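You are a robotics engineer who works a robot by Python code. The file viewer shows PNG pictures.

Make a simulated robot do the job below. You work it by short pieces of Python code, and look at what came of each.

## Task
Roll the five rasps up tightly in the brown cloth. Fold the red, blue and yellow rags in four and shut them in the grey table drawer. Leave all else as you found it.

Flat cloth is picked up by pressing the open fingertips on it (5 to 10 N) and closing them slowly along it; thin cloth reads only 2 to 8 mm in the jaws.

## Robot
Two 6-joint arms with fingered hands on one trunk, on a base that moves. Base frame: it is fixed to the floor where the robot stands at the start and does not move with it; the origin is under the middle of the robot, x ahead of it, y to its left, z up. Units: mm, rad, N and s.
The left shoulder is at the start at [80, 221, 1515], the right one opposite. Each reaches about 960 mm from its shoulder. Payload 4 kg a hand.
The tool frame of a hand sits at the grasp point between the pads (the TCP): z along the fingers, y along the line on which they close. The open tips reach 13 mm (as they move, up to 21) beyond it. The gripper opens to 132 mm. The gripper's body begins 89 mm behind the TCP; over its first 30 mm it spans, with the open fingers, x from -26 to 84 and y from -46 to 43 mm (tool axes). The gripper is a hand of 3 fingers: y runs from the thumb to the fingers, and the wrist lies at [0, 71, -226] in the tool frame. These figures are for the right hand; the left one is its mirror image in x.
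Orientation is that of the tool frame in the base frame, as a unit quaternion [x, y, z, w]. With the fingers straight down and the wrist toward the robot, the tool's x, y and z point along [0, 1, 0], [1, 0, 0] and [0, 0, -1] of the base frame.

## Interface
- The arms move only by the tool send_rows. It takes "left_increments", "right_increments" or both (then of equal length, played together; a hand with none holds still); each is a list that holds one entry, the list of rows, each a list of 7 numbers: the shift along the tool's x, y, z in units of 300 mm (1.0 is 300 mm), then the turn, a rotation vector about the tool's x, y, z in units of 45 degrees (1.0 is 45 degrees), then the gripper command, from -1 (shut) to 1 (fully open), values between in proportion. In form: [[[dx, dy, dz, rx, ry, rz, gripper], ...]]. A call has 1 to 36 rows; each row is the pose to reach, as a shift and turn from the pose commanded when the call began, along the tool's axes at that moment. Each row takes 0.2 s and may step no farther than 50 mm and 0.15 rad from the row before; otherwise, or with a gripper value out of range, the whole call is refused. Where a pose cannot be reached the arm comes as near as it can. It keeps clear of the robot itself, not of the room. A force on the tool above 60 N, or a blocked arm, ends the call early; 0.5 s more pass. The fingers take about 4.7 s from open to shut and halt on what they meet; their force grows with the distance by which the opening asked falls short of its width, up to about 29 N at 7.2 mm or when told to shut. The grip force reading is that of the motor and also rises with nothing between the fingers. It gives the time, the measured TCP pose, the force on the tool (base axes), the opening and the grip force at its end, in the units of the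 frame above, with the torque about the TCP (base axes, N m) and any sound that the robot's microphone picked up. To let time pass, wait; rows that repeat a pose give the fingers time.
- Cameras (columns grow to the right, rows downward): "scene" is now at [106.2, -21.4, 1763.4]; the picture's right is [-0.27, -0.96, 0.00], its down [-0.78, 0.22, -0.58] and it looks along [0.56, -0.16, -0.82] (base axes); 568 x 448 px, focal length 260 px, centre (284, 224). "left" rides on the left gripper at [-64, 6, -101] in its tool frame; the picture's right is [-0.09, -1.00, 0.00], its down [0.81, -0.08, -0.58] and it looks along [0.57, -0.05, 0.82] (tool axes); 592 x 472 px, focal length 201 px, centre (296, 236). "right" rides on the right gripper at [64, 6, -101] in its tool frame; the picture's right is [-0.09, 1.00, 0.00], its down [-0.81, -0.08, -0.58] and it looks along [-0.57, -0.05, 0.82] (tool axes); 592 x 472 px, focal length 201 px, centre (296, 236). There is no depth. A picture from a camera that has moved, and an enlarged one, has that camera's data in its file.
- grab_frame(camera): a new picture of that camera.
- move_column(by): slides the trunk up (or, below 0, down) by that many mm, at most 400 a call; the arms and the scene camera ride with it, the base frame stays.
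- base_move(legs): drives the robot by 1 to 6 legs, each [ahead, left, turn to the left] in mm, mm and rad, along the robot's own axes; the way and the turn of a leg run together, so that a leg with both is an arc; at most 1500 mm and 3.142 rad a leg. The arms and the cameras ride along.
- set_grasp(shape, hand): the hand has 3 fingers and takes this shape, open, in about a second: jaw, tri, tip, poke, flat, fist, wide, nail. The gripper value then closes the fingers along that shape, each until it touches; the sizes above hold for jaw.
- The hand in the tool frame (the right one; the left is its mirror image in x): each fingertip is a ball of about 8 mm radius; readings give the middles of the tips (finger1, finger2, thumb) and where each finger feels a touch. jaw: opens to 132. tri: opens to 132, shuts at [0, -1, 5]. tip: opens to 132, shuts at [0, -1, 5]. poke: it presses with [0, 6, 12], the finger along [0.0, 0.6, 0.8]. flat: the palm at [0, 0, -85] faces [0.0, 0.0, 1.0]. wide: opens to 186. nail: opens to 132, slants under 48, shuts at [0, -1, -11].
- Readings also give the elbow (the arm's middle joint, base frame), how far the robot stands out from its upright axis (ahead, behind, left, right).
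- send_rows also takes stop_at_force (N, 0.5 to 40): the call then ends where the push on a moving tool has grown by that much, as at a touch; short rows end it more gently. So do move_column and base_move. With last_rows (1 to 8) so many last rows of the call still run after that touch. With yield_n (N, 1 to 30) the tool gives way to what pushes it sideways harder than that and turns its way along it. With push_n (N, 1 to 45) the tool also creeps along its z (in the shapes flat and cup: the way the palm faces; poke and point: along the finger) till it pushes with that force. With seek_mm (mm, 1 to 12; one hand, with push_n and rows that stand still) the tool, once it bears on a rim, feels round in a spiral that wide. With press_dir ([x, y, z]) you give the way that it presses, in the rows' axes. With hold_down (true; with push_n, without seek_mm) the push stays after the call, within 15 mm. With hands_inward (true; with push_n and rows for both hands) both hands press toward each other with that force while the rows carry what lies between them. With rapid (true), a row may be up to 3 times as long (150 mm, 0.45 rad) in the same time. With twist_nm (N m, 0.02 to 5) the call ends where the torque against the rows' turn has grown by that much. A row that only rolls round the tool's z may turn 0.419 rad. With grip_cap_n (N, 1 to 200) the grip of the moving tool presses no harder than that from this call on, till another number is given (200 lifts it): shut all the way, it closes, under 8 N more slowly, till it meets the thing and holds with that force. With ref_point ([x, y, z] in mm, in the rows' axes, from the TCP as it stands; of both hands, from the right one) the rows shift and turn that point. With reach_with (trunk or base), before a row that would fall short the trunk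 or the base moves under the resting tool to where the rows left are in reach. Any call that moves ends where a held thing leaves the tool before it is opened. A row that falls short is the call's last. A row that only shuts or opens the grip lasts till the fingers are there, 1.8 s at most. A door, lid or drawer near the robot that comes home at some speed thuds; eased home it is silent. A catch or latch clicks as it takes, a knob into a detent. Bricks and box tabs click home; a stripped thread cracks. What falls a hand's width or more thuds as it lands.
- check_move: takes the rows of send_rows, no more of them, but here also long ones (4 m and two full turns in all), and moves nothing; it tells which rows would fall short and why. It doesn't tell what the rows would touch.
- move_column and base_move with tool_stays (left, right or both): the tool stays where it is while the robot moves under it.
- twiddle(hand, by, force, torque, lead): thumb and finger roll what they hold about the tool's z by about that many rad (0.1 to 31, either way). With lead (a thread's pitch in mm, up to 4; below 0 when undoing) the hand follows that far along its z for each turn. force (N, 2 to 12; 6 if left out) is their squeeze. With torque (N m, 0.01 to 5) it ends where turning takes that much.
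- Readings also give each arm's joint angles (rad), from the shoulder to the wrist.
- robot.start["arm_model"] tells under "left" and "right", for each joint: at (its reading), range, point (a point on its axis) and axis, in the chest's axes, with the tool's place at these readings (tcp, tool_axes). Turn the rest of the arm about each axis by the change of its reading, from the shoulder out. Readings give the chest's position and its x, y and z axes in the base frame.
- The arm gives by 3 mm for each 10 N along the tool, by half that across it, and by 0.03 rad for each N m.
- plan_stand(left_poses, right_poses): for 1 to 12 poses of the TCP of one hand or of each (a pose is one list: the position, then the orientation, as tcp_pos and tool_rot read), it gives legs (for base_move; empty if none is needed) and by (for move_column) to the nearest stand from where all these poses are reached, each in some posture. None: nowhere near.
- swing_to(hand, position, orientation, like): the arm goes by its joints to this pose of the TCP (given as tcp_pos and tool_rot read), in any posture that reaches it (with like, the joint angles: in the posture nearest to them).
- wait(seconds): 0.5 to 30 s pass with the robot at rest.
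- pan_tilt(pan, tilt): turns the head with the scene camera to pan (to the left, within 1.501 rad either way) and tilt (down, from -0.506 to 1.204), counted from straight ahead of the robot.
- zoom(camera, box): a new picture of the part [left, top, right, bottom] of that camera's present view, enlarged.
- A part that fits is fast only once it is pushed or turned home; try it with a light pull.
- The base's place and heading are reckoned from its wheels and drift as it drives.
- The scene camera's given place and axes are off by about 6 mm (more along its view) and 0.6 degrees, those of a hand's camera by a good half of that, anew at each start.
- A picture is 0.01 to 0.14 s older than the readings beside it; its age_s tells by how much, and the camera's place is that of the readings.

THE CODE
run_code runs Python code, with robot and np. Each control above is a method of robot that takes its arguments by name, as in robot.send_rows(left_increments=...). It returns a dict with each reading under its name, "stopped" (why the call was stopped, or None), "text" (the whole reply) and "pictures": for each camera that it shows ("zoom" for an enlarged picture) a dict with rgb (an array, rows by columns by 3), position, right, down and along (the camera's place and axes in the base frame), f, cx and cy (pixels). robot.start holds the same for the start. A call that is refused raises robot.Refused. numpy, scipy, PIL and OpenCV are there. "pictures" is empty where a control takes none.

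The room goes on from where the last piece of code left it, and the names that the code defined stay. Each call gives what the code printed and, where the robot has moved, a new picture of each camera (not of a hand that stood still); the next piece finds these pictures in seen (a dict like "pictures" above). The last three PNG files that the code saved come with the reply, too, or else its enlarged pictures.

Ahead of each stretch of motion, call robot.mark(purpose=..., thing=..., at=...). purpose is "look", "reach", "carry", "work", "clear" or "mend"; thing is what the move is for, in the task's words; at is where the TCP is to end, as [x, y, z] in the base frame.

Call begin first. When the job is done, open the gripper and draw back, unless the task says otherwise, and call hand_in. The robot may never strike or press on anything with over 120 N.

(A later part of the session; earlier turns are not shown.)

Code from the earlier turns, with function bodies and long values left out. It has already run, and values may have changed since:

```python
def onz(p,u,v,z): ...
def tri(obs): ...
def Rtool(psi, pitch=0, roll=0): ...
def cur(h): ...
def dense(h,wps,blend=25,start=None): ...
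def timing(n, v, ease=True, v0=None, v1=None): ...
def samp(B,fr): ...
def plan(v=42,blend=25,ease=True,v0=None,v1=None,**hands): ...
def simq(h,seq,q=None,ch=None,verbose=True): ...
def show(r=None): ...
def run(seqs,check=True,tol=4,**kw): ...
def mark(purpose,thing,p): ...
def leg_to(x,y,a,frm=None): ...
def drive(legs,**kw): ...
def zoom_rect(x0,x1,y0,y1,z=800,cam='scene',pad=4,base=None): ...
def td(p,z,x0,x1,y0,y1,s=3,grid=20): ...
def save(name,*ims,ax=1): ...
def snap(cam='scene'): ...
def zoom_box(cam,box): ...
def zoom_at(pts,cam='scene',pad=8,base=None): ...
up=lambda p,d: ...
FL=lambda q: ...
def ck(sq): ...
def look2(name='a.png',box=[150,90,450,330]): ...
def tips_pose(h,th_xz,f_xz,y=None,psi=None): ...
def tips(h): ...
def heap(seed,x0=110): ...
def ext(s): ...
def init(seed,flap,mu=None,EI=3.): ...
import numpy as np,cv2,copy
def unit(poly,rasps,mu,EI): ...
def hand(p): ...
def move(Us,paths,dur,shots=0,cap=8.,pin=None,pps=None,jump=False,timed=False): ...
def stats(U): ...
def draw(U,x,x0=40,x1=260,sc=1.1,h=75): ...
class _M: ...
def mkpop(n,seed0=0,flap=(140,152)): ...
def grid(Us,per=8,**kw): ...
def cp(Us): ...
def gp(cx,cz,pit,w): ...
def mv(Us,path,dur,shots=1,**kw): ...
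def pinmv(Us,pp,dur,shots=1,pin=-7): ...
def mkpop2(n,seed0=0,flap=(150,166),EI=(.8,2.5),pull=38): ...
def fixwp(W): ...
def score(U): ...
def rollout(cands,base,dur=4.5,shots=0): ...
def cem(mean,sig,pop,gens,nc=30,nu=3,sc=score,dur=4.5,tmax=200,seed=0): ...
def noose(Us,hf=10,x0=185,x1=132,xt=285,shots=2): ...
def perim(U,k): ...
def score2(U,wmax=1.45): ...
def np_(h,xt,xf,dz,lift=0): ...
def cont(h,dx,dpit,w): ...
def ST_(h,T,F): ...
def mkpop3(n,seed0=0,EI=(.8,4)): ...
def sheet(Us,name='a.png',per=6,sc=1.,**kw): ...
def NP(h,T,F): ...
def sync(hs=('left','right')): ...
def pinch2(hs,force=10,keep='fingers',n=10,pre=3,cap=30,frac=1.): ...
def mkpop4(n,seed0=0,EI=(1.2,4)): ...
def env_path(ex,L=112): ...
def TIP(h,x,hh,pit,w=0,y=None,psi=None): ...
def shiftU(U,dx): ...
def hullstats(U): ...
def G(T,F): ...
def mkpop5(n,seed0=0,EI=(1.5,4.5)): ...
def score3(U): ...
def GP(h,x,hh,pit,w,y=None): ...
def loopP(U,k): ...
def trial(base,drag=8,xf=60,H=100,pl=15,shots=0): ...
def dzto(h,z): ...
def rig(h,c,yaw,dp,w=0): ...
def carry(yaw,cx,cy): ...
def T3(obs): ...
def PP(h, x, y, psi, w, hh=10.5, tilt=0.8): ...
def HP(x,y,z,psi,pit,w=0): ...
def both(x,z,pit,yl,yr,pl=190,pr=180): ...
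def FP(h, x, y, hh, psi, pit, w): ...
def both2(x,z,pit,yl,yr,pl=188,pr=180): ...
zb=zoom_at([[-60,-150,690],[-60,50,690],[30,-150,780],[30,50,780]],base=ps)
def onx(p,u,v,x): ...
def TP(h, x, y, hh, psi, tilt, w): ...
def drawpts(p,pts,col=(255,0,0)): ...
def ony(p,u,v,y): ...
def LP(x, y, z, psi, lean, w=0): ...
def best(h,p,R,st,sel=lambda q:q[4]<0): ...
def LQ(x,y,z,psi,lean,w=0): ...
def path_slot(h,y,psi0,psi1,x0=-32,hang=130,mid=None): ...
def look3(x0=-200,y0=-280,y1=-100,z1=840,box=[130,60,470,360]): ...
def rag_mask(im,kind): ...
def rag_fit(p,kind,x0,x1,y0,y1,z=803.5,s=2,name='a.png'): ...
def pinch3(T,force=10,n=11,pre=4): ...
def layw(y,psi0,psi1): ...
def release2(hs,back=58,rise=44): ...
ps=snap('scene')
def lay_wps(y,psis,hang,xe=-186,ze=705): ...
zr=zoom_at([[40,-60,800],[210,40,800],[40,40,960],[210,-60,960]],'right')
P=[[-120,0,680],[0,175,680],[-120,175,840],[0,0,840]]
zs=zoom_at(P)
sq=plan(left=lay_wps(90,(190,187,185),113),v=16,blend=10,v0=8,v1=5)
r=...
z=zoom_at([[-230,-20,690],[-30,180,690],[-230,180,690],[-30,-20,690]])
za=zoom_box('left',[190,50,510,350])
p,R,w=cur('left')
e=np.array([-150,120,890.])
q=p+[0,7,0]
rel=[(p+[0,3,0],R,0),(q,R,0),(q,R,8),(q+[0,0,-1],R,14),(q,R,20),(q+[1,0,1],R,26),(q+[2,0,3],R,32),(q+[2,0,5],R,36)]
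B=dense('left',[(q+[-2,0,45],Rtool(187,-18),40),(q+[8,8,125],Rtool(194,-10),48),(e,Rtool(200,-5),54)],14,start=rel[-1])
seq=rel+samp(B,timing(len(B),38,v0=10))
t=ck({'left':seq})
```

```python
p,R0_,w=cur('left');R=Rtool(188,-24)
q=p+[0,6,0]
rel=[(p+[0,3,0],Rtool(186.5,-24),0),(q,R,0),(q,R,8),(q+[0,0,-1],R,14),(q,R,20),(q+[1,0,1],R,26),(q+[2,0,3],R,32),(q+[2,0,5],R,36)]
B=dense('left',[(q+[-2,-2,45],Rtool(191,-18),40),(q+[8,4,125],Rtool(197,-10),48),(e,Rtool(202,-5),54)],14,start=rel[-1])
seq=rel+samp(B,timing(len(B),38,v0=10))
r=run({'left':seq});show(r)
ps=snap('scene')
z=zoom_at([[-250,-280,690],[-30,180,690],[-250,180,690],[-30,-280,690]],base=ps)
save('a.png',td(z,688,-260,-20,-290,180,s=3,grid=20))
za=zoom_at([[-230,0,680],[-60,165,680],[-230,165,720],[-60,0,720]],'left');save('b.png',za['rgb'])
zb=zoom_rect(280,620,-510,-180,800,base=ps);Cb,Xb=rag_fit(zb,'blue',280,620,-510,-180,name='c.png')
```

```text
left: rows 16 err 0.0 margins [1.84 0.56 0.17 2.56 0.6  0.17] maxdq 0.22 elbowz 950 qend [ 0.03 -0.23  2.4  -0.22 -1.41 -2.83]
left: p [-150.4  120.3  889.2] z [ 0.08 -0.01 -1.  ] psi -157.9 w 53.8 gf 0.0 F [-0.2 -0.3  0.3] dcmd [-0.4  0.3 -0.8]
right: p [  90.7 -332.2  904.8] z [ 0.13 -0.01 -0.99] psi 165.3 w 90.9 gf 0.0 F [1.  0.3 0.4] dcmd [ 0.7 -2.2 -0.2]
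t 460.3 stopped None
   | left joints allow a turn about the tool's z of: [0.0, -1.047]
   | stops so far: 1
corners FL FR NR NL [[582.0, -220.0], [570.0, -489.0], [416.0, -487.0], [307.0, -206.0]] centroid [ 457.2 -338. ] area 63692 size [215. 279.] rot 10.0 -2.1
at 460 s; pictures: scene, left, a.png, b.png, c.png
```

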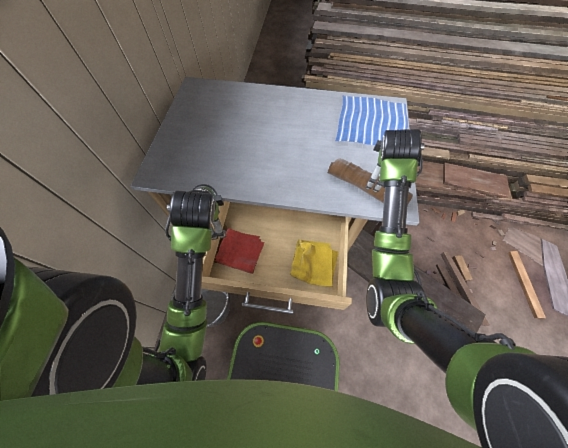

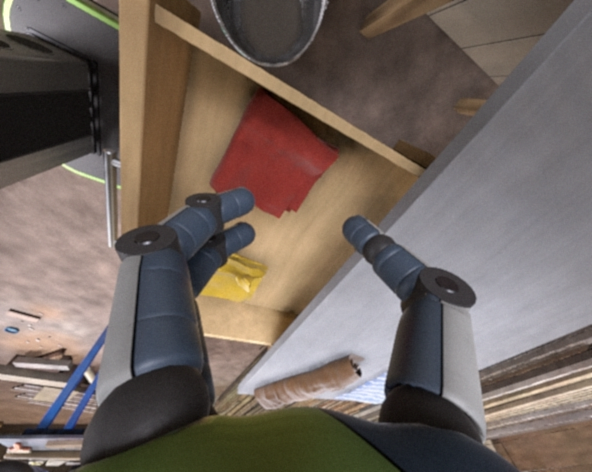

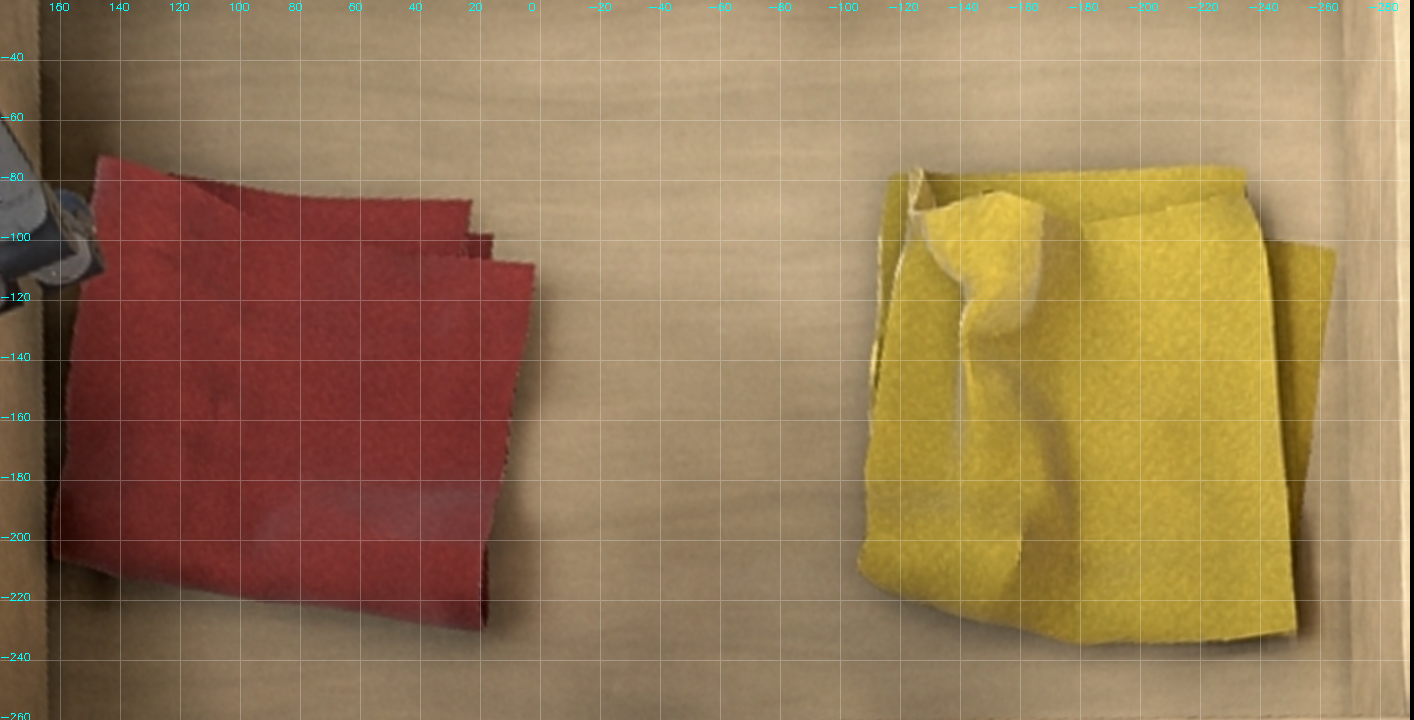

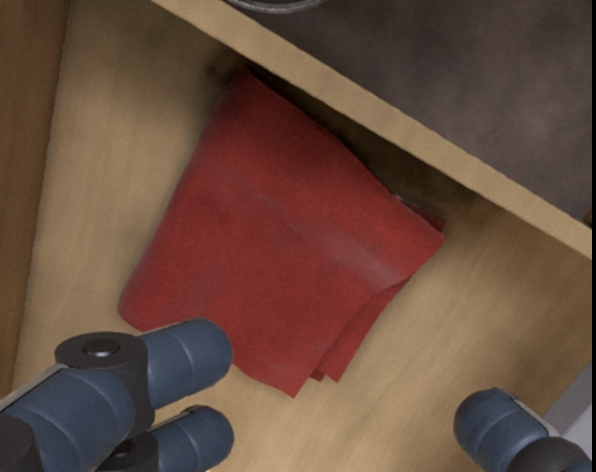

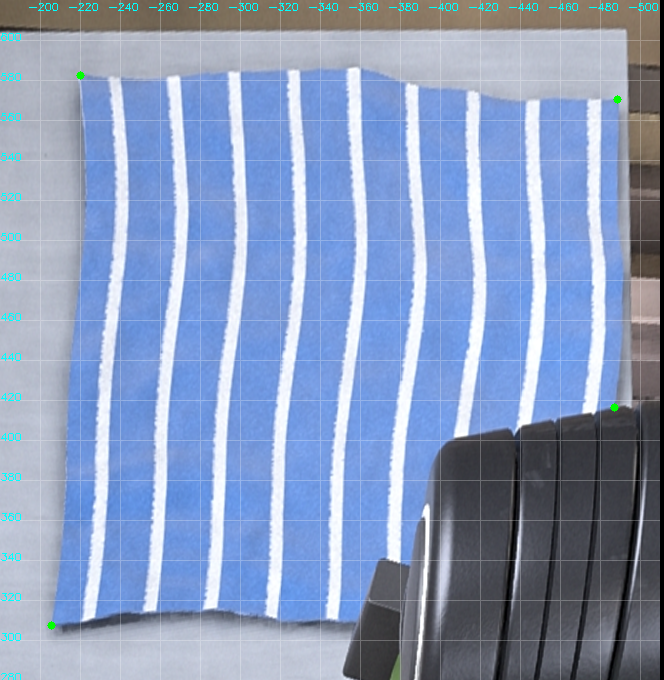

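```python
for bx in(-440,-420,-400):
    st=(bx,-137,1323,0)
    print(bx,[best('right',*PP('right',x,y,psi,80)[:2],st) for x,y,psi in((378,-345,162),(325,-80,165),(290,-18,166),(240,-12,166))])
```

```text
-440 [None, None, None, ([-0.59, 0.86, 0.63, -0.56, -1.07, -2.13], 0.6)]
-420 [([-0.05, 0.93, 0.49, -0.32, -0.8, -2.63], 0.38), None, None, ([-0.61, 0.77, 0.8, -0.55, -1.14, -2.16], 0.76)]
-400 [([-0.05, 0.8, 0.74, -0.29, -0.91, -2.67], 0.33), ([-0.47, 0.9, 0.56, -0.53, -0.98, -2.22], 0.53), ([-0.58, 0.89, 0.56, -0.57, -1.03, -2.13], 0.53), ([-0.63, 0.7, 0.93, -0.55, -1.2, -2.18], 0.8)]
at 460 s; pictures: none, as the robot has not moved
```

```python
mark('reach','blue rag',PP('right',378,-345,162,80)[0])
r=drive([leg_to(-402,-138,0)])
ps=snap('scene');zb=zoom_rect(280,620,-510,-180,800,base=ps);save('a.png',td(zb,803.5,280,620,-510,-180,s=2,grid=20),td(snap('right'),803.5,280,620,-510,-180,s=2,grid=20))
```

```text
left: p [ 16.2 117.8 889.5] z [ 0.09 -0.   -1.  ] psi -158.0 w 53.8 gf 0.1 F [-0.3 -0.3  1. ] dcmd [0. 0. 0.]
right: p [ 256.7 -335.4  905. ] z [ 0.13 -0.01 -0.99] psi 165.1 w 91.1 gf 0.1 F [0.  0.6 1.2] dcmd [0. 0. 0.]
t 462.6 stopped None
   | stops so far: 1
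base [-400.74 -141.9     0.  ]
at 463 s; pictures: scene, right, left, a.png
```

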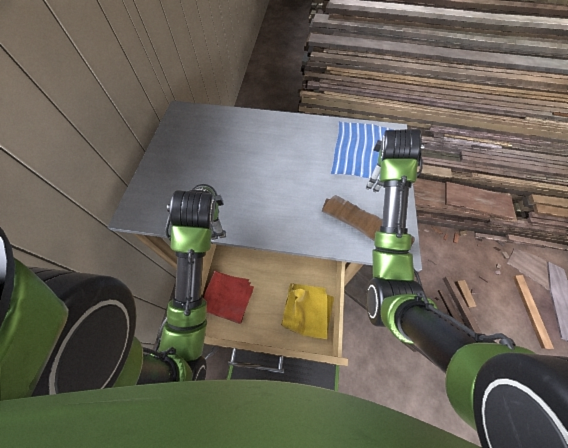

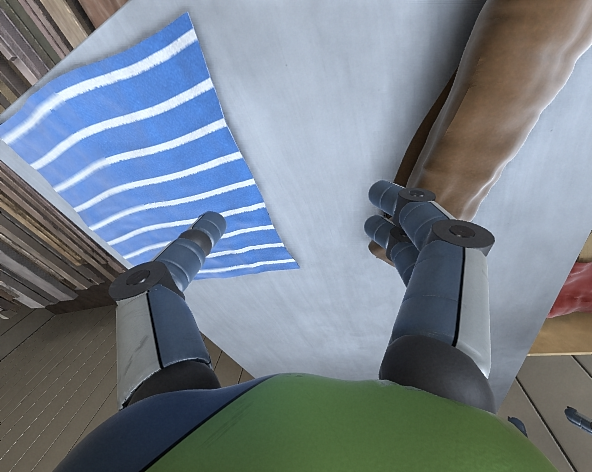

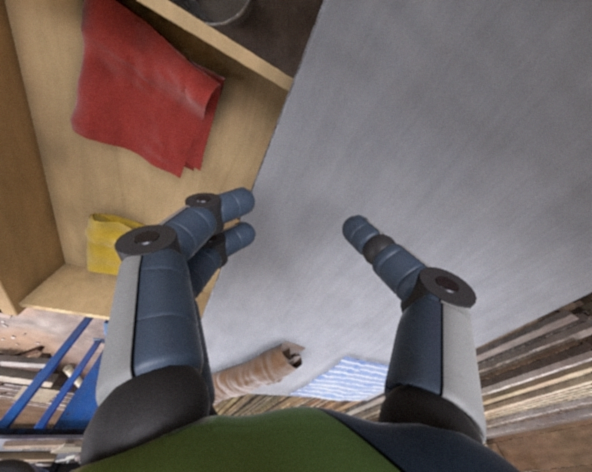

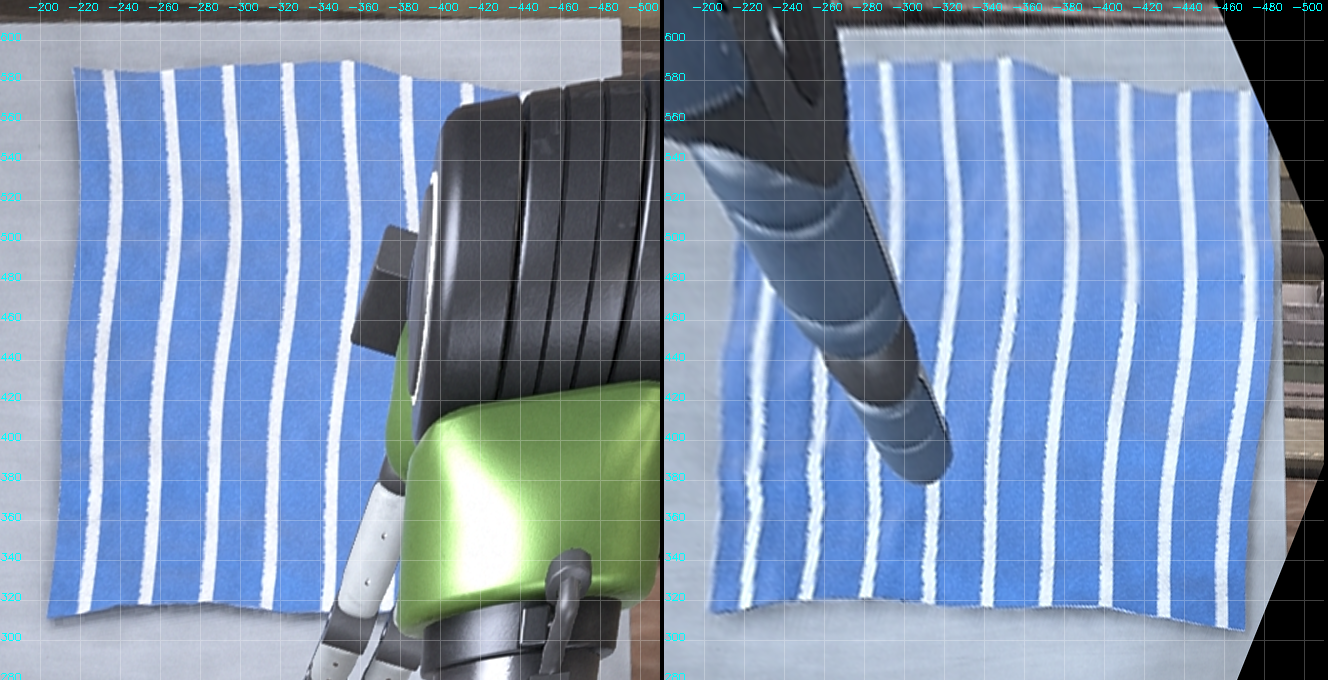

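```python
p,R,w=PP('right',384,-340,162,80,hh=10.5,tilt=0.2)
mark('reach','blue rag',p)
sq=plan(right=[(p+[-45,2,55],R,80),(p+[-2,0,16],R,80),(p,R,w)],v=36,v1=5,blend=18)
r=run(sq);show(r);print(tips('right'))
W=[PP('right',x,y,psi,80,hh=10.5,tilt=0.2) for x,y,psi in((325,-75,165),(290,-14,166),(268,-10,166))]
mark('carry','blue rag',W[-1][0])
B=dense('right',W,20)
seq=[(p,R,w)]*3+samp(B,timing(len(B),18,v0=4,v1=4))
simq('right',seq)
r=run({'right':seq},push_n=8,hold_down=True);show(r);print(tips('right'))
ps=snap('scene');z=zoom_rect(160,500,-260,160,800,base=ps);save('a.png',td(z,803.5,160,500,-260,160,s=2,grid=20),td(snap('right'),803.5,160,500,-260,160,s=2,grid=20))
```

```text
right: rows 8 err 0.0 margins [1.78 1.35 0.68 2.55 0.73 0.2 ] maxdq 0.21 elbowz 991 qend [-0.06  0.81  0.72 -0.31 -0.9  -2.65]
left: p [ 16.5 117.8 889.4] z [ 0.09 -0.   -1.  ] psi -158.0 w 53.8 gf 0.0 F [-0.4 -0.1  0.8] dcmd [ 0.3  0.  -0.1]
right: p [ 384.2 -340.   816. ] z [-0.  0. -1.] psi 161.8 w 79.9 gf 0.2 F [0.7 0.7 0.3] dcmd [ 0.6 -0.2 -0.6]
t 464.7 stopped None
   | right joints allow a turn about the tool's z of: [0.524, -0.175]
   | stops so far: 1
[[ 334.5 -336.   810.2]
 [ 343.2 -313.8  810.7]
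 [ 430.8 -355.3  811.3]]
  right: rows 27 err 0.0 margins [1.26 1.28 0.55 2.29 0.89 0.35] maxdq 0.06 elbowz 1080 qend [-0.61  0.8   0.75 -0.57 -1.12 -2.14]
  right: rows 27 err 0.0 margins [1.26 1.28 0.55 2.29 0.89 0.35] maxdq 0.06 elbowz 1080 qend [-0.61  0.8   0.75 -0.57 -1.12 -2.14]
left: p [ 16.4 118.5 889.3] z [ 0.08 -0.01 -1.  ] psi -158.0 w 53.8 gf 0.0 F [-0.1 -0.1  1. ] dcmd [ 0.2  0.7 -0.2]
right: p [269.6  -8.3 814.3] z [-0.01  0.   -1.  ] psi 165.8 w 80.6 gf 0.1 F [3.1 0.3 8.1] dcmd [0. 0. 0.]
t 470.7 stopped None
   | right_still pressing with: 8
   | right joints allow a turn about the tool's z of: [0.349, -0.698]
   | stops so far: 1
[[220.   -9.1 809.9]
 [225.3  15.3 808.8]
 [317.2 -20.4 809.3]]
at 471 s; pictures: scene, right, a.png
```

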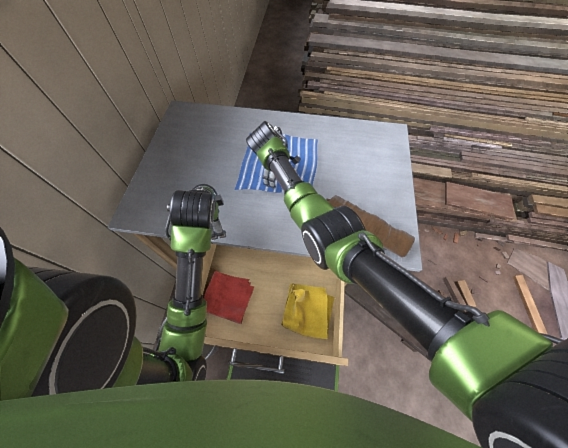

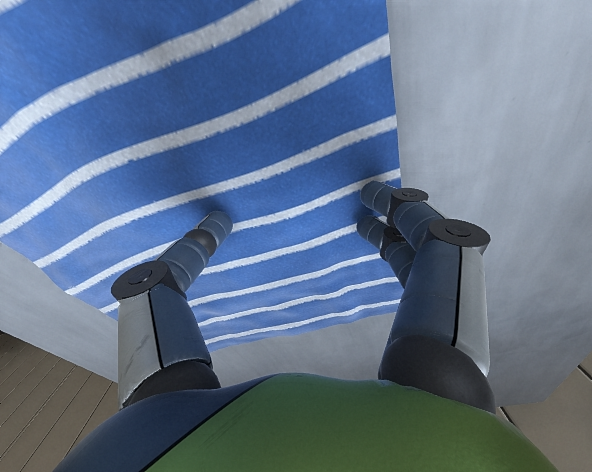

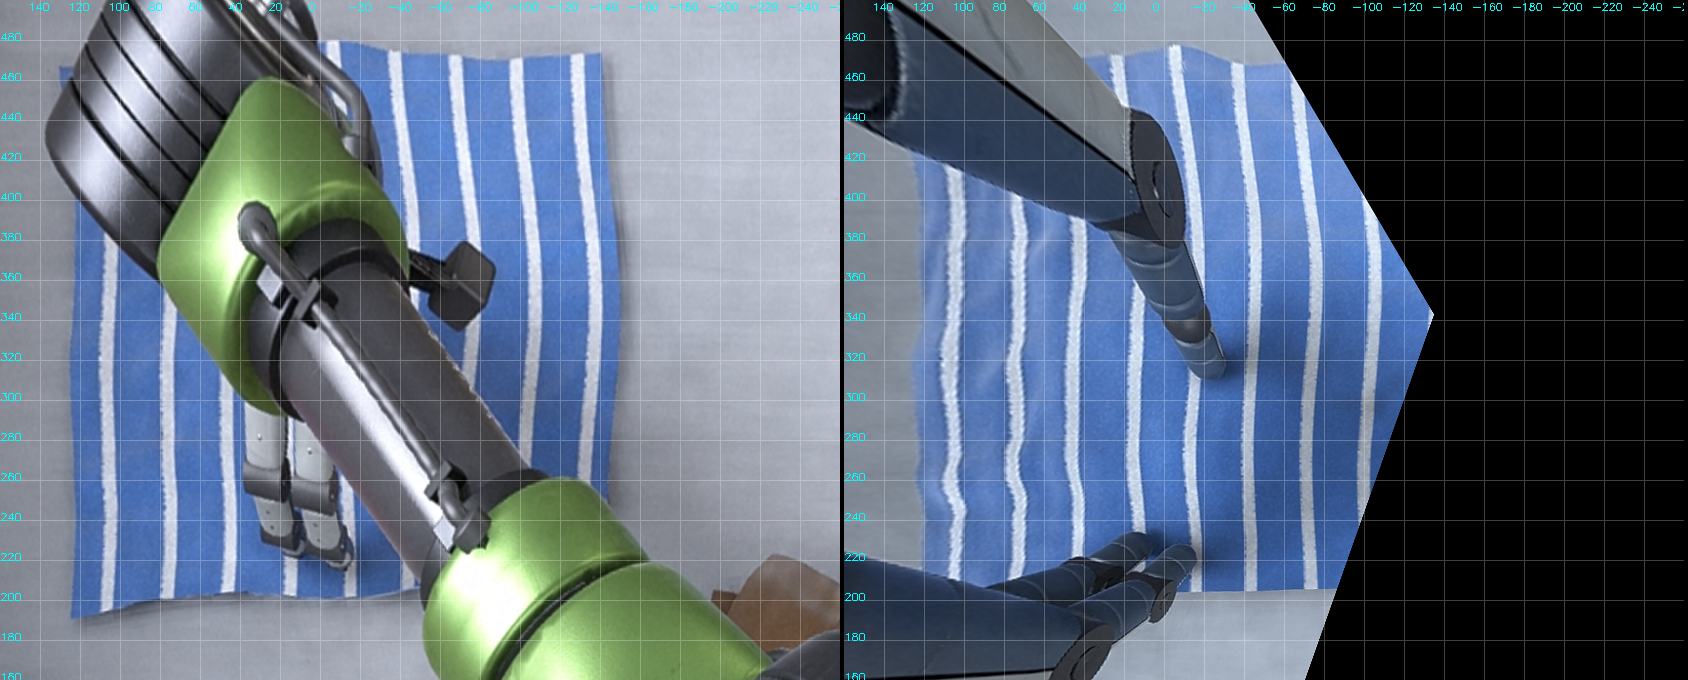

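```python
mark('carry','blue rag',[100,-11,814])
r=drive([leg_to(-566,-144,0)]);print(tips('right'))
ps=snap('scene');z=zoom_rect(-10,340,-220,180,800,base=ps);save('a.png',td(z,803.5,-10,340,-200,160,s=1.8,grid=20),td(snap('right'),803.5,-10,340,-200,160,s=1.8,grid=20),td(snap('left'),803.5,-10,340,-200,160,s=1.8,grid=20))
```

```text
left: p [-153.4  116.7  889.3] z [ 0.08 -0.01 -1.  ] psi -158.0 w 53.8 gf 0.1 F [-0.2  0.1  0.4] dcmd [0. 0. 0.]
right: p [ 99.2  -9.5 814. ] z [-0.01  0.   -1.  ] psi 165.9 w 80.6 gf 0.1 F [ 0.  -0.3  9.1] dcmd [0. 0. 0.]
t 472.8 stopped None
   | stops so far: 1
base [-576.42 -144.      0.01]
[[ 48.7  -9.6 809.8]
 [ 56.   13.4 809.2]
 [148.1 -22.3 810. ]]
at 473 s; pictures: scene, right, left, a.png
```

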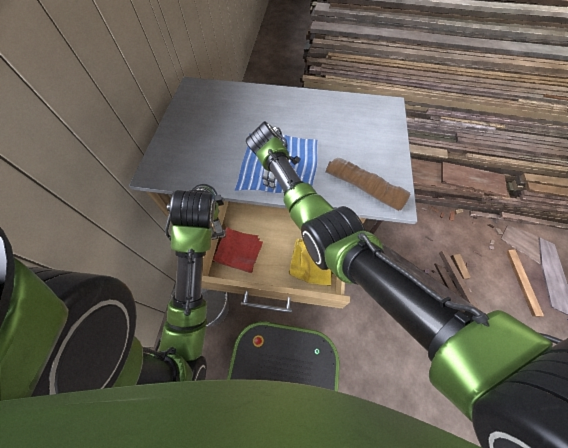

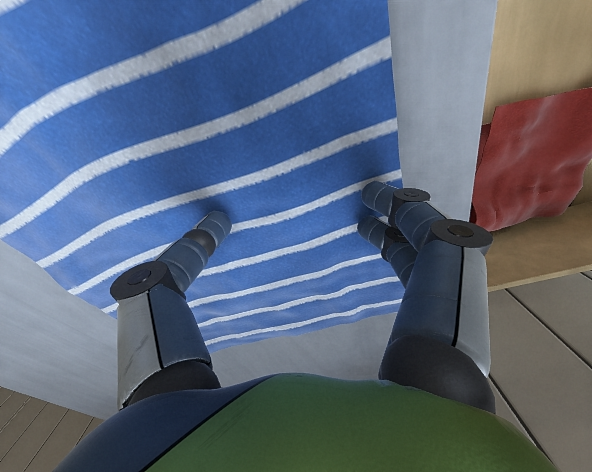

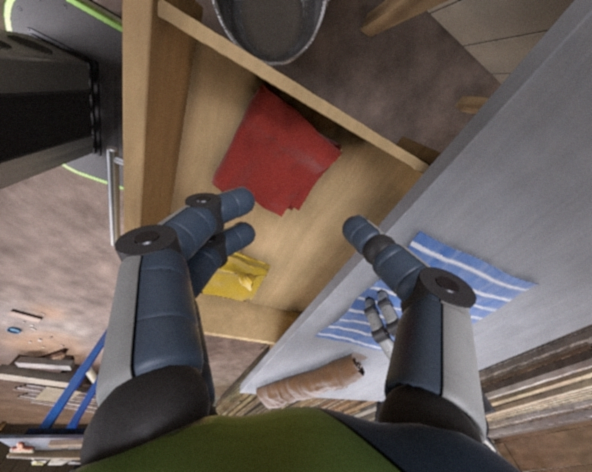

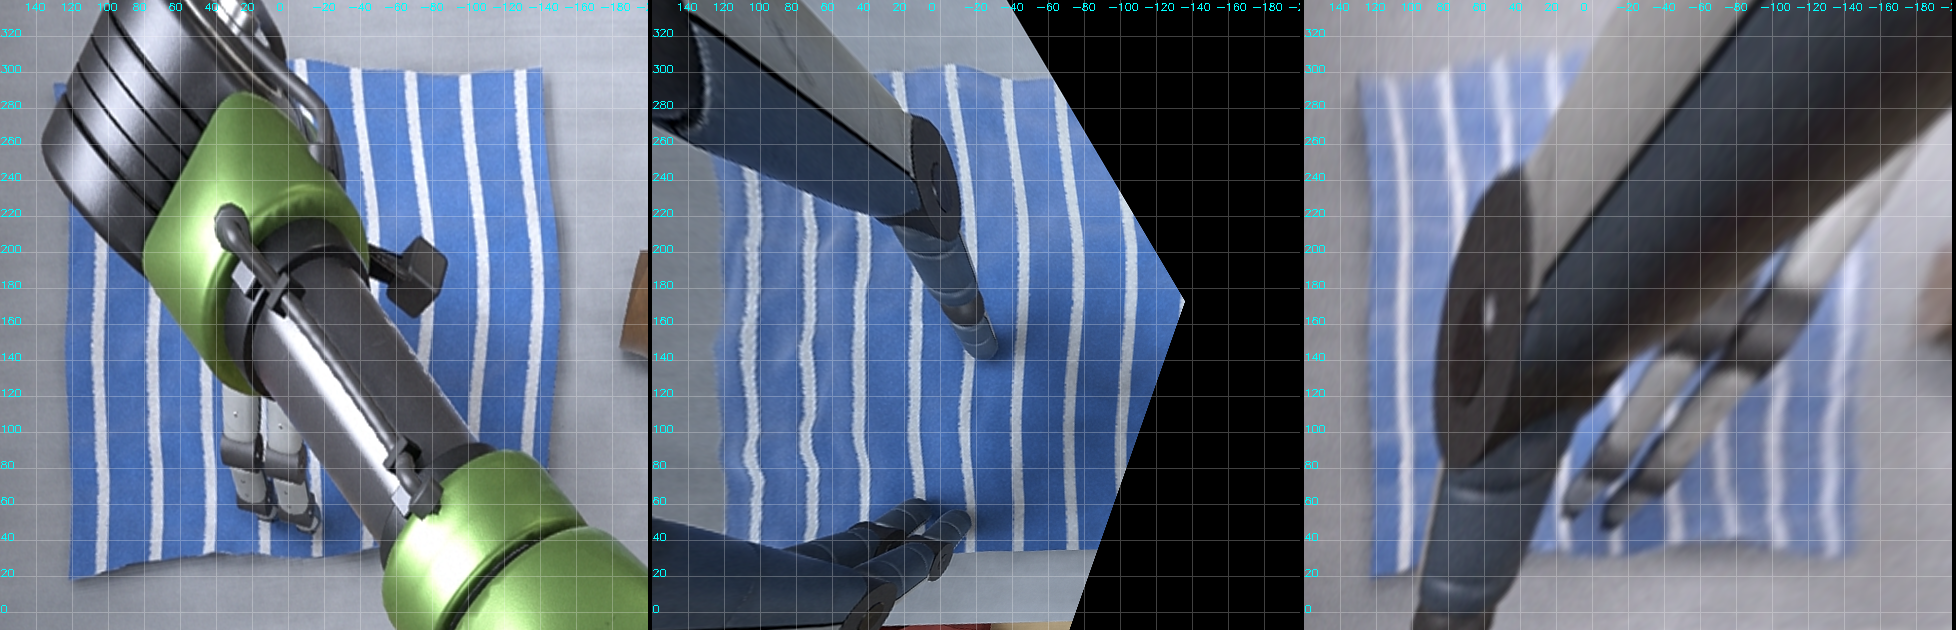

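```python
sync(['right'])
pL,RL,_=PP('left',164.5,69,188,56,hh=13.5,tilt=.4);pR,RR,_=PP('right',167,-94,180,56,hh=13.5,tilt=.4)
p,R,w=cur('right')
mark('reach','blue rag',pL)
sq=plan(right=[(up(p,32),R,76),(pR+[-8,8,40],RR,56),(pR+[0,0,18],RR,56),(pR,RR,56)],left=[([20,110,895],Rtool(195),56),(pL+[-12,12,52],Rtool(190),56),(pL+[0,0,18],RL,56),(pL,RL,56)],v=40,v1=5,blend=18)
t=ck(sq);print(t,[np.round(a[0]-b[0]).tolist() for a,b in zip(sq['left'],sq['right'])])
if 'every row' in t:
    r=run(sq);show(r);print(tips('left'),tips('right'))
ps=snap('scene');pl=snap('left');pr=snap('right');z=zoom_rect(-10,340,-220,180,800,base=ps)
save('a.png',td(z,803.5,-10,340,-180,140,s=1.8,grid=20),td(pl,803.5,-10,340,-180,140,s=1.8,grid=20),td(pr,803.5,-10,340,-180,140,s=1.8,grid=20))
```

```text
every row is in reach [[-238.0, 126.0, 72.0], [-213.0, 125.0, 61.0], [-180.0, 129.0, 50.0], [-153.0, 138.0, 46.0], [-127.0, 150.0, 45.0], [-101.0, 160.0, 40.0], [-77.0, 166.0, 31.0], [-52.0, 171.0, 24.0], [-25.0, 173.0, 24.0], [-8.0, 168.0, 20.0], [-4.0, 164.0, 9.0], [-2.0, 163.0, 2.0], [-2.0, 163.0, 0.0]]
  right: rows 13 err 0.0 margins [1.26 1.32 0.63 2.3  0.84 0.39] maxdq 0.08 elbowz 1087 qend [-0.42  0.85  0.67 -0.34 -0.9  -2.58]
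  left: rows 13 err 0.0 margins [1.83 0.96 0.2  2.66 0.54 0.06] maxdq 0.16 elbowz 946 qend [-0.04  0.6   1.11 -0.13 -1.03 -2.94]
left: p [164.   69.3 819.4] z [-0.01  0.   -1.  ] psi -171.9 w 55.3 gf 0.1 F [ 0.4 -0.5  1. ] dcmd [-0.   0.4 -0.2]
right: p [166.9 -93.9 821.9] z [-0.01 -0.01 -1.  ] psi 180.0 w 56.0 gf 0.0 F [ 1.  -0.1  0.6] dcmd [0.4 0.1 2.3]
t 476.0 stopped None
   | left joints allow a turn about the tool's z of: [0.0, -1.396]
   | right joints allow a turn about the tool's z of: [0.524, -0.175]
   | stops so far: 1
[[127.6  77.3 815.6]
 [131.5  52.6 814.5]
 [200.4  75.9 815.2]] [[ 129.8 -105.   816.3]
 [ 131.   -81.5  816.4]
 [ 203.4  -94.4  817.3]]
at 476 s; pictures: scene, right, left, a.png
```

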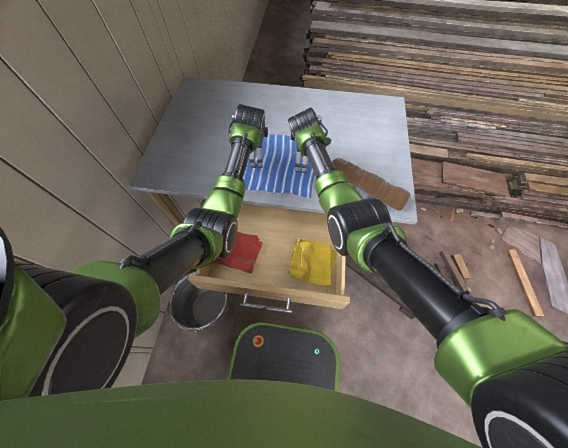

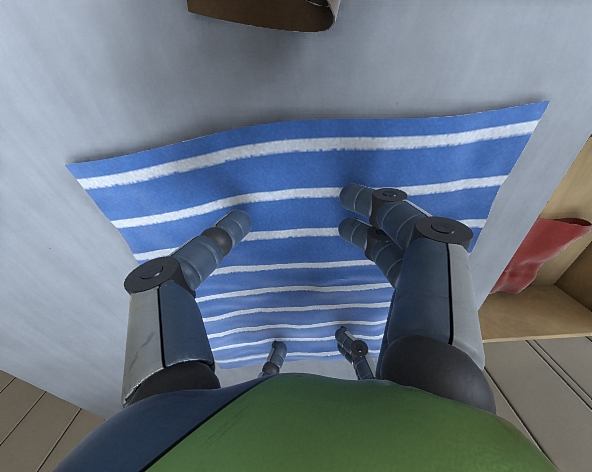

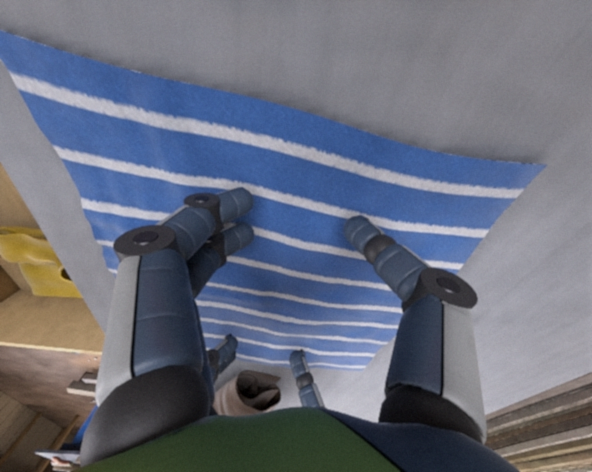

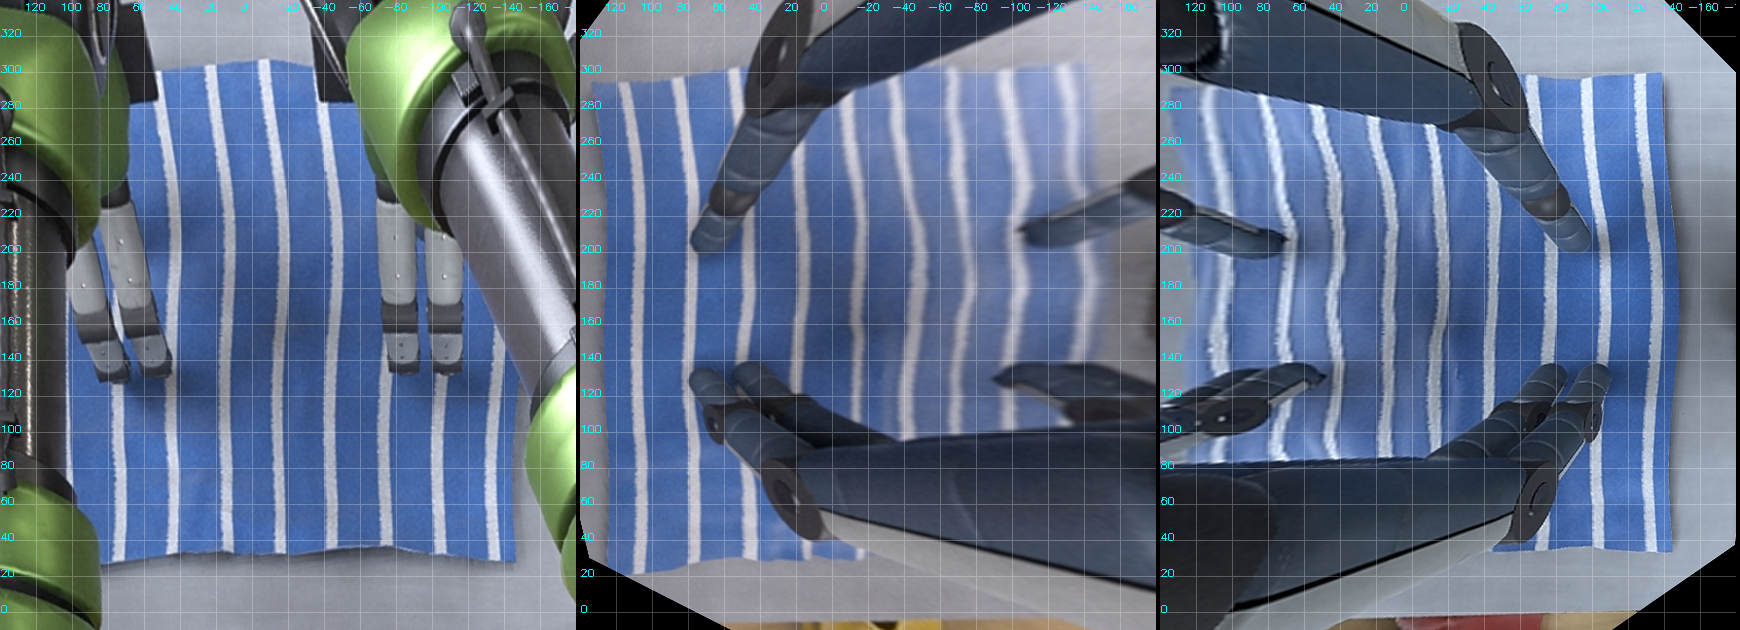

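```python
mark('work','blue rag',[162,69,812])
r=pinch3({'left':PP('left',162.5,69,188,56,hh=10.5,tilt=.8),'right':PP('right',166.5,-94,180,56,hh=8.5,tilt=.8)},n=12,pre=5);print(tips('left'),tips('right'))
look2('a.png',[90,40,510,380])
```

```text
left: p [163.   68.2 811.8] z [-0.01 -0.   -1.  ] psi -171.9 w 8.8 gf 28.8 F [-1.6 -2.4  9. ] dcmd [-0.2 -0.4  2.7]
right: p [167.5 -92.7 811.1] z [-0.01  0.01 -1.  ] psi 180.0 w 9.4 gf 29.1 F [-0.2  1.5  9.8] dcmd [-0.   0.2  2.9]
t 482.9 stopped None
   | left_mean force: [-0.39, -0.79, 9.42]
   | right_mean force: [0.25, 0.62, 9.3]
   | left joints allow a turn about the tool's z of: [0.0, -1.396]
   | right joints allow a turn about the tool's z of: [0.349, -0.175]
   | stops so far: 1
[[155.   79.3 809.6]
 [158.4  55.2 809.7]
 [169.9  69.5 811.2]] [[ 161.4 -105.3  808.6]
 [ 160.9  -80.3  809.7]
 [ 174.1  -91.4  811. ]]
at 483 s; pictures: scene, right, left, a.png
```

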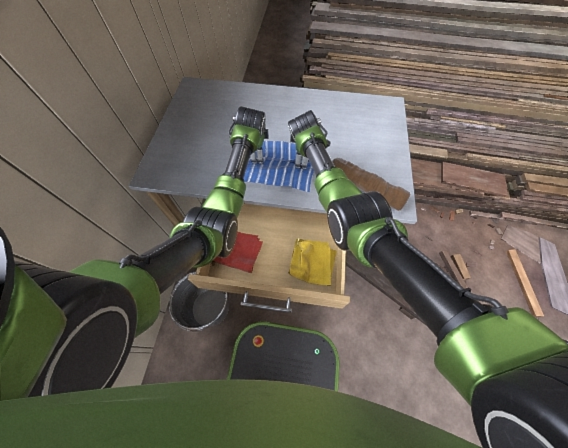

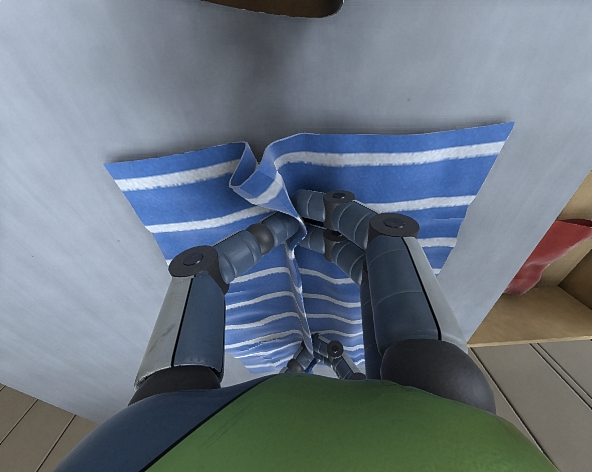

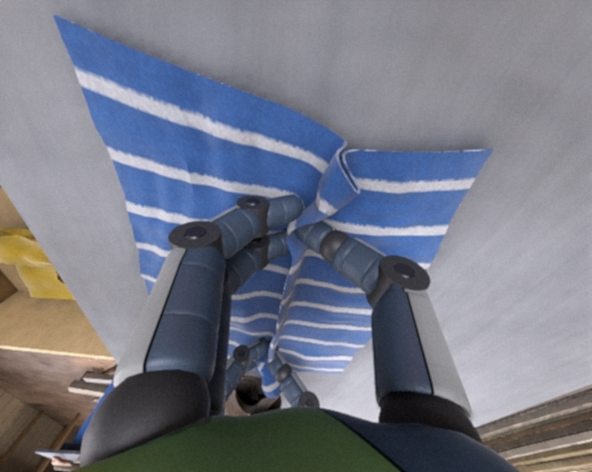

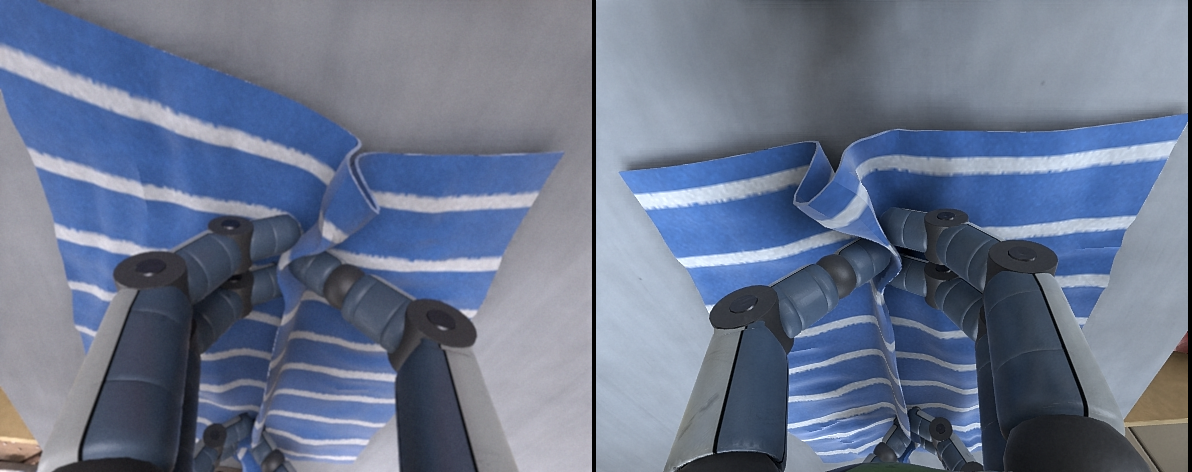

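```python
mark('work','blue rag',[198,68,924])
sq=plan(left=[([163,68,830],Rtool(188),0),([170,68,888],Rtool(188),0),([198,68,924],Rtool(188,-3),0)],right=[([167.5,-92.7,830],Rtool(180),0),([173,-92.5,888],Rtool(180),0),([199,-92.5,924],Rtool(180,-3),0)],v=22,v0=5)
t=ck(sq);print(t)
if 'every row' in t:
    r=run(sq);show(r)
za,zr=look2('a.png',[130,40,470,380])
ps=snap('scene');z=zoom_at([[190,-160,800],[190,130,800],[200,-160,960],[200,130,960]],base=ps);save('b.png',z['rgb'])
```

```text
every row is in reach
  left: rows 9 err 0.0 margins [1.83 1.45 1.06 2.73 0.82 0.04] maxdq 0.05 elbowz 1035 qend [-0.04  0.71  1.2  -0.12 -1.18 -2.96]
  right: rows 9 err 0.0 margins [1.44 1.25 0.58 2.51 0.94 0.34] maxdq 0.07 elbowz 1101 qend [-0.41  0.91  0.83 -0.32 -1.06 -2.66]
left: p [197.4  68.9 921.1] z [ 0.05  0.   -1.  ] psi -172.1 w 8.6 gf 29.2 F [ 0.2 -2.   0.1] dcmd [-0.6  0.9 -2.9]
right: p [198.3 -92.5 921.3] z [ 0.05 -0.01 -1.  ] psi -179.9 w 8.6 gf 28.4 F [0.3 2.8 0.5] dcmd [-0.7  0.  -2.7]
t 485.4 stopped None
   | left joints allow a turn about the tool's z of: [0.0, -1.571]
   | right joints allow a turn about the tool's z of: [0.698, -0.175]
   | stops so far: 1
at 486 s; pictures: scene, right, left, a.png, b.png
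```

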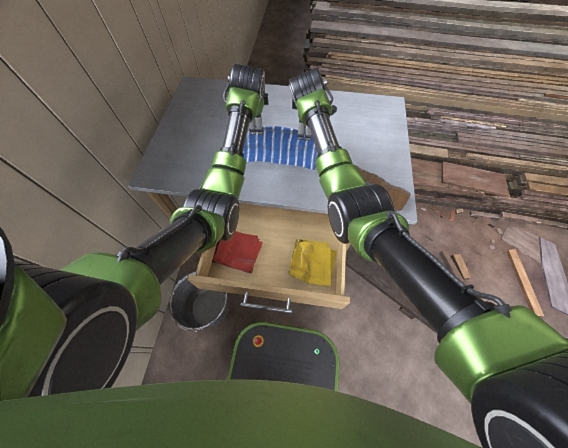

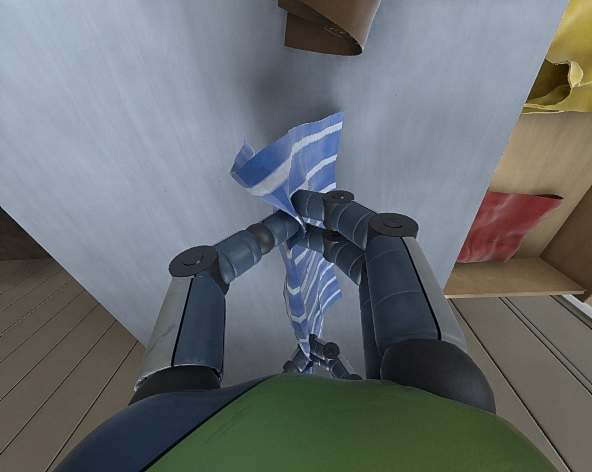

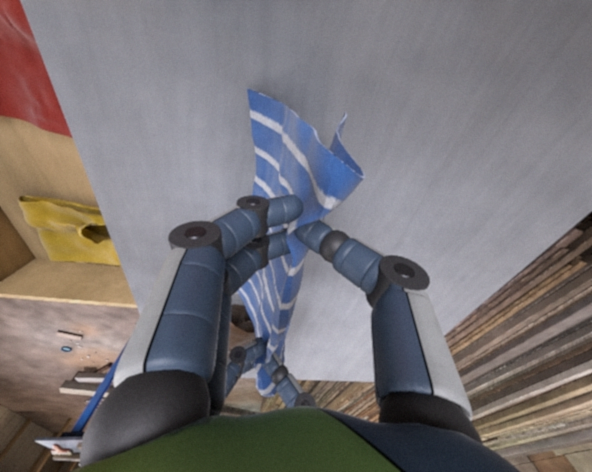

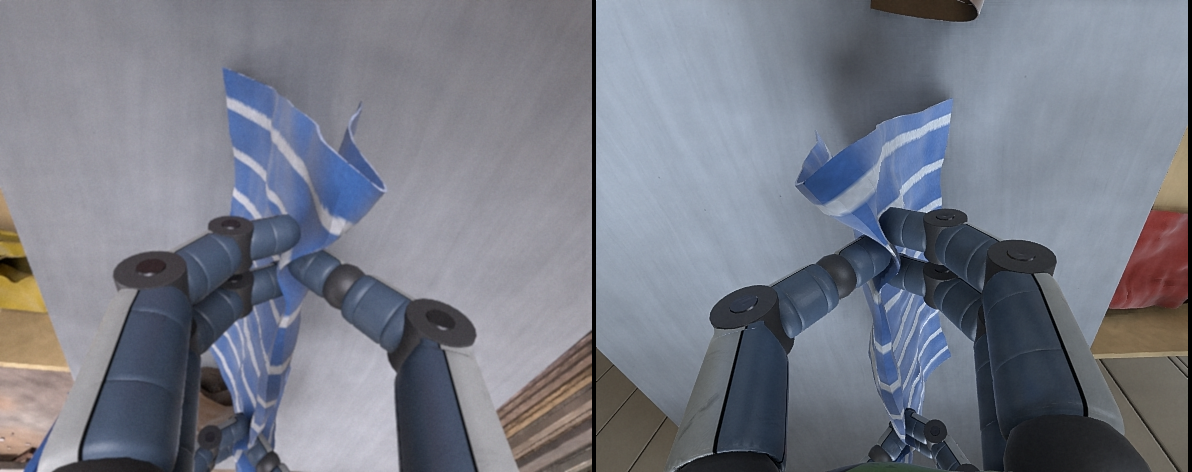

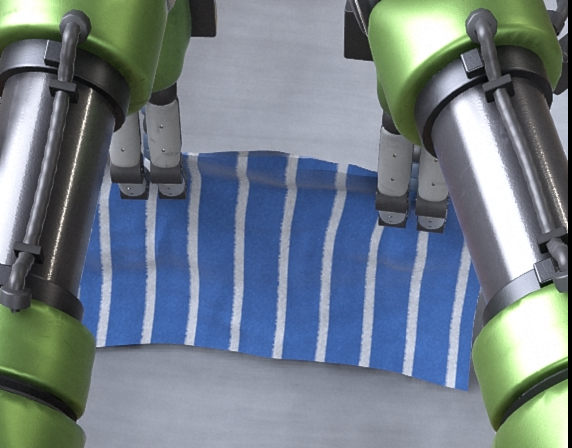

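```python
print('near L',tri([(za,225,70),(zr,351,359)]))
print('near R',tri([(zr,355,100),(z,468,390)]))
print('far L',onz(za,360,102,812),'far R',onz(zr,221,132,812))
print('near mid',onx(z,280,360,165),onx(z,280,360,175))
```

```text
near L (array([149.8 , 125.79, 805.41]), [np.float64(1.4875631829342124), np.float64(1.4875631829342468)])
near R (array([ 155.43, -143.41,  800.01]), [np.float64(2.068989325596773), np.float64(2.068989325596768)])
far L [235.34 129.02 812.  ] far R [ 248.77 -131.43  812.  ]
near mid [165.   -16.11 794.94] [175.   -14.3  782.84]
at 486 s; pictures: none, as the robot has not moved
```

```python
mark('work','blue rag',[225,68,938])
sq=plan(left=[([210,68,942],Rtool(188,-12),0),([228,68,938],Rtool(188,-24),0)],right=[([211,-92.5,942],Rtool(180,-12),0),([229,-92.5,938],Rtool(180,-24),0)],v=26,blend=12)
t=ck(sq);print(t)
if 'every row' in t:
    r=run(sq);show(r)
za,zr=look2('a.png',[130,40,470,380])
ps=snap('scene');z=zoom_at([[190,-160,800],[190,130,800],[220,-160,960],[220,130,960]],base=ps);save('b.png',z['rgb'])
```

```text
every row is in reach
  left: rows 8 err 0.1 margins [1.82 1.47 1.17 2.7  0.84 0.04] maxdq 0.07 elbowz 1024 qend [-0.04  0.56  1.4  -0.17 -0.85 -2.91]
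  right: rows 8 err 0.0 margins [1.42 1.28 0.85 2.3  0.94 0.34] maxdq 0.06 elbowz 1070 qend [-0.44  0.74  1.08 -0.56 -0.82 -2.53]
left: p [227.4  68.3 934.7] z [ 0.4   0.   -0.91] psi -171.5 w 8.3 gf 28.9 F [-1.2 -0.5  1.2] dcmd [-0.6  0.3 -3.3]
right: p [227.6 -92.3 934.9] z [ 0.4  -0.01 -0.91] psi -179.7 w 8.6 gf 28.7 F [0.1 2.6 1.5] dcmd [-1.4  0.2 -3.1]
t 488.4 stopped None
   | left joints allow a turn about the tool's z of: [0.0, -5.934]
   | right joints allow a turn about the tool's z of: [1.222, -0.175]
   | stops so far: 1
at 489 s; pictures: scene, right, left, a.png, b.png
```

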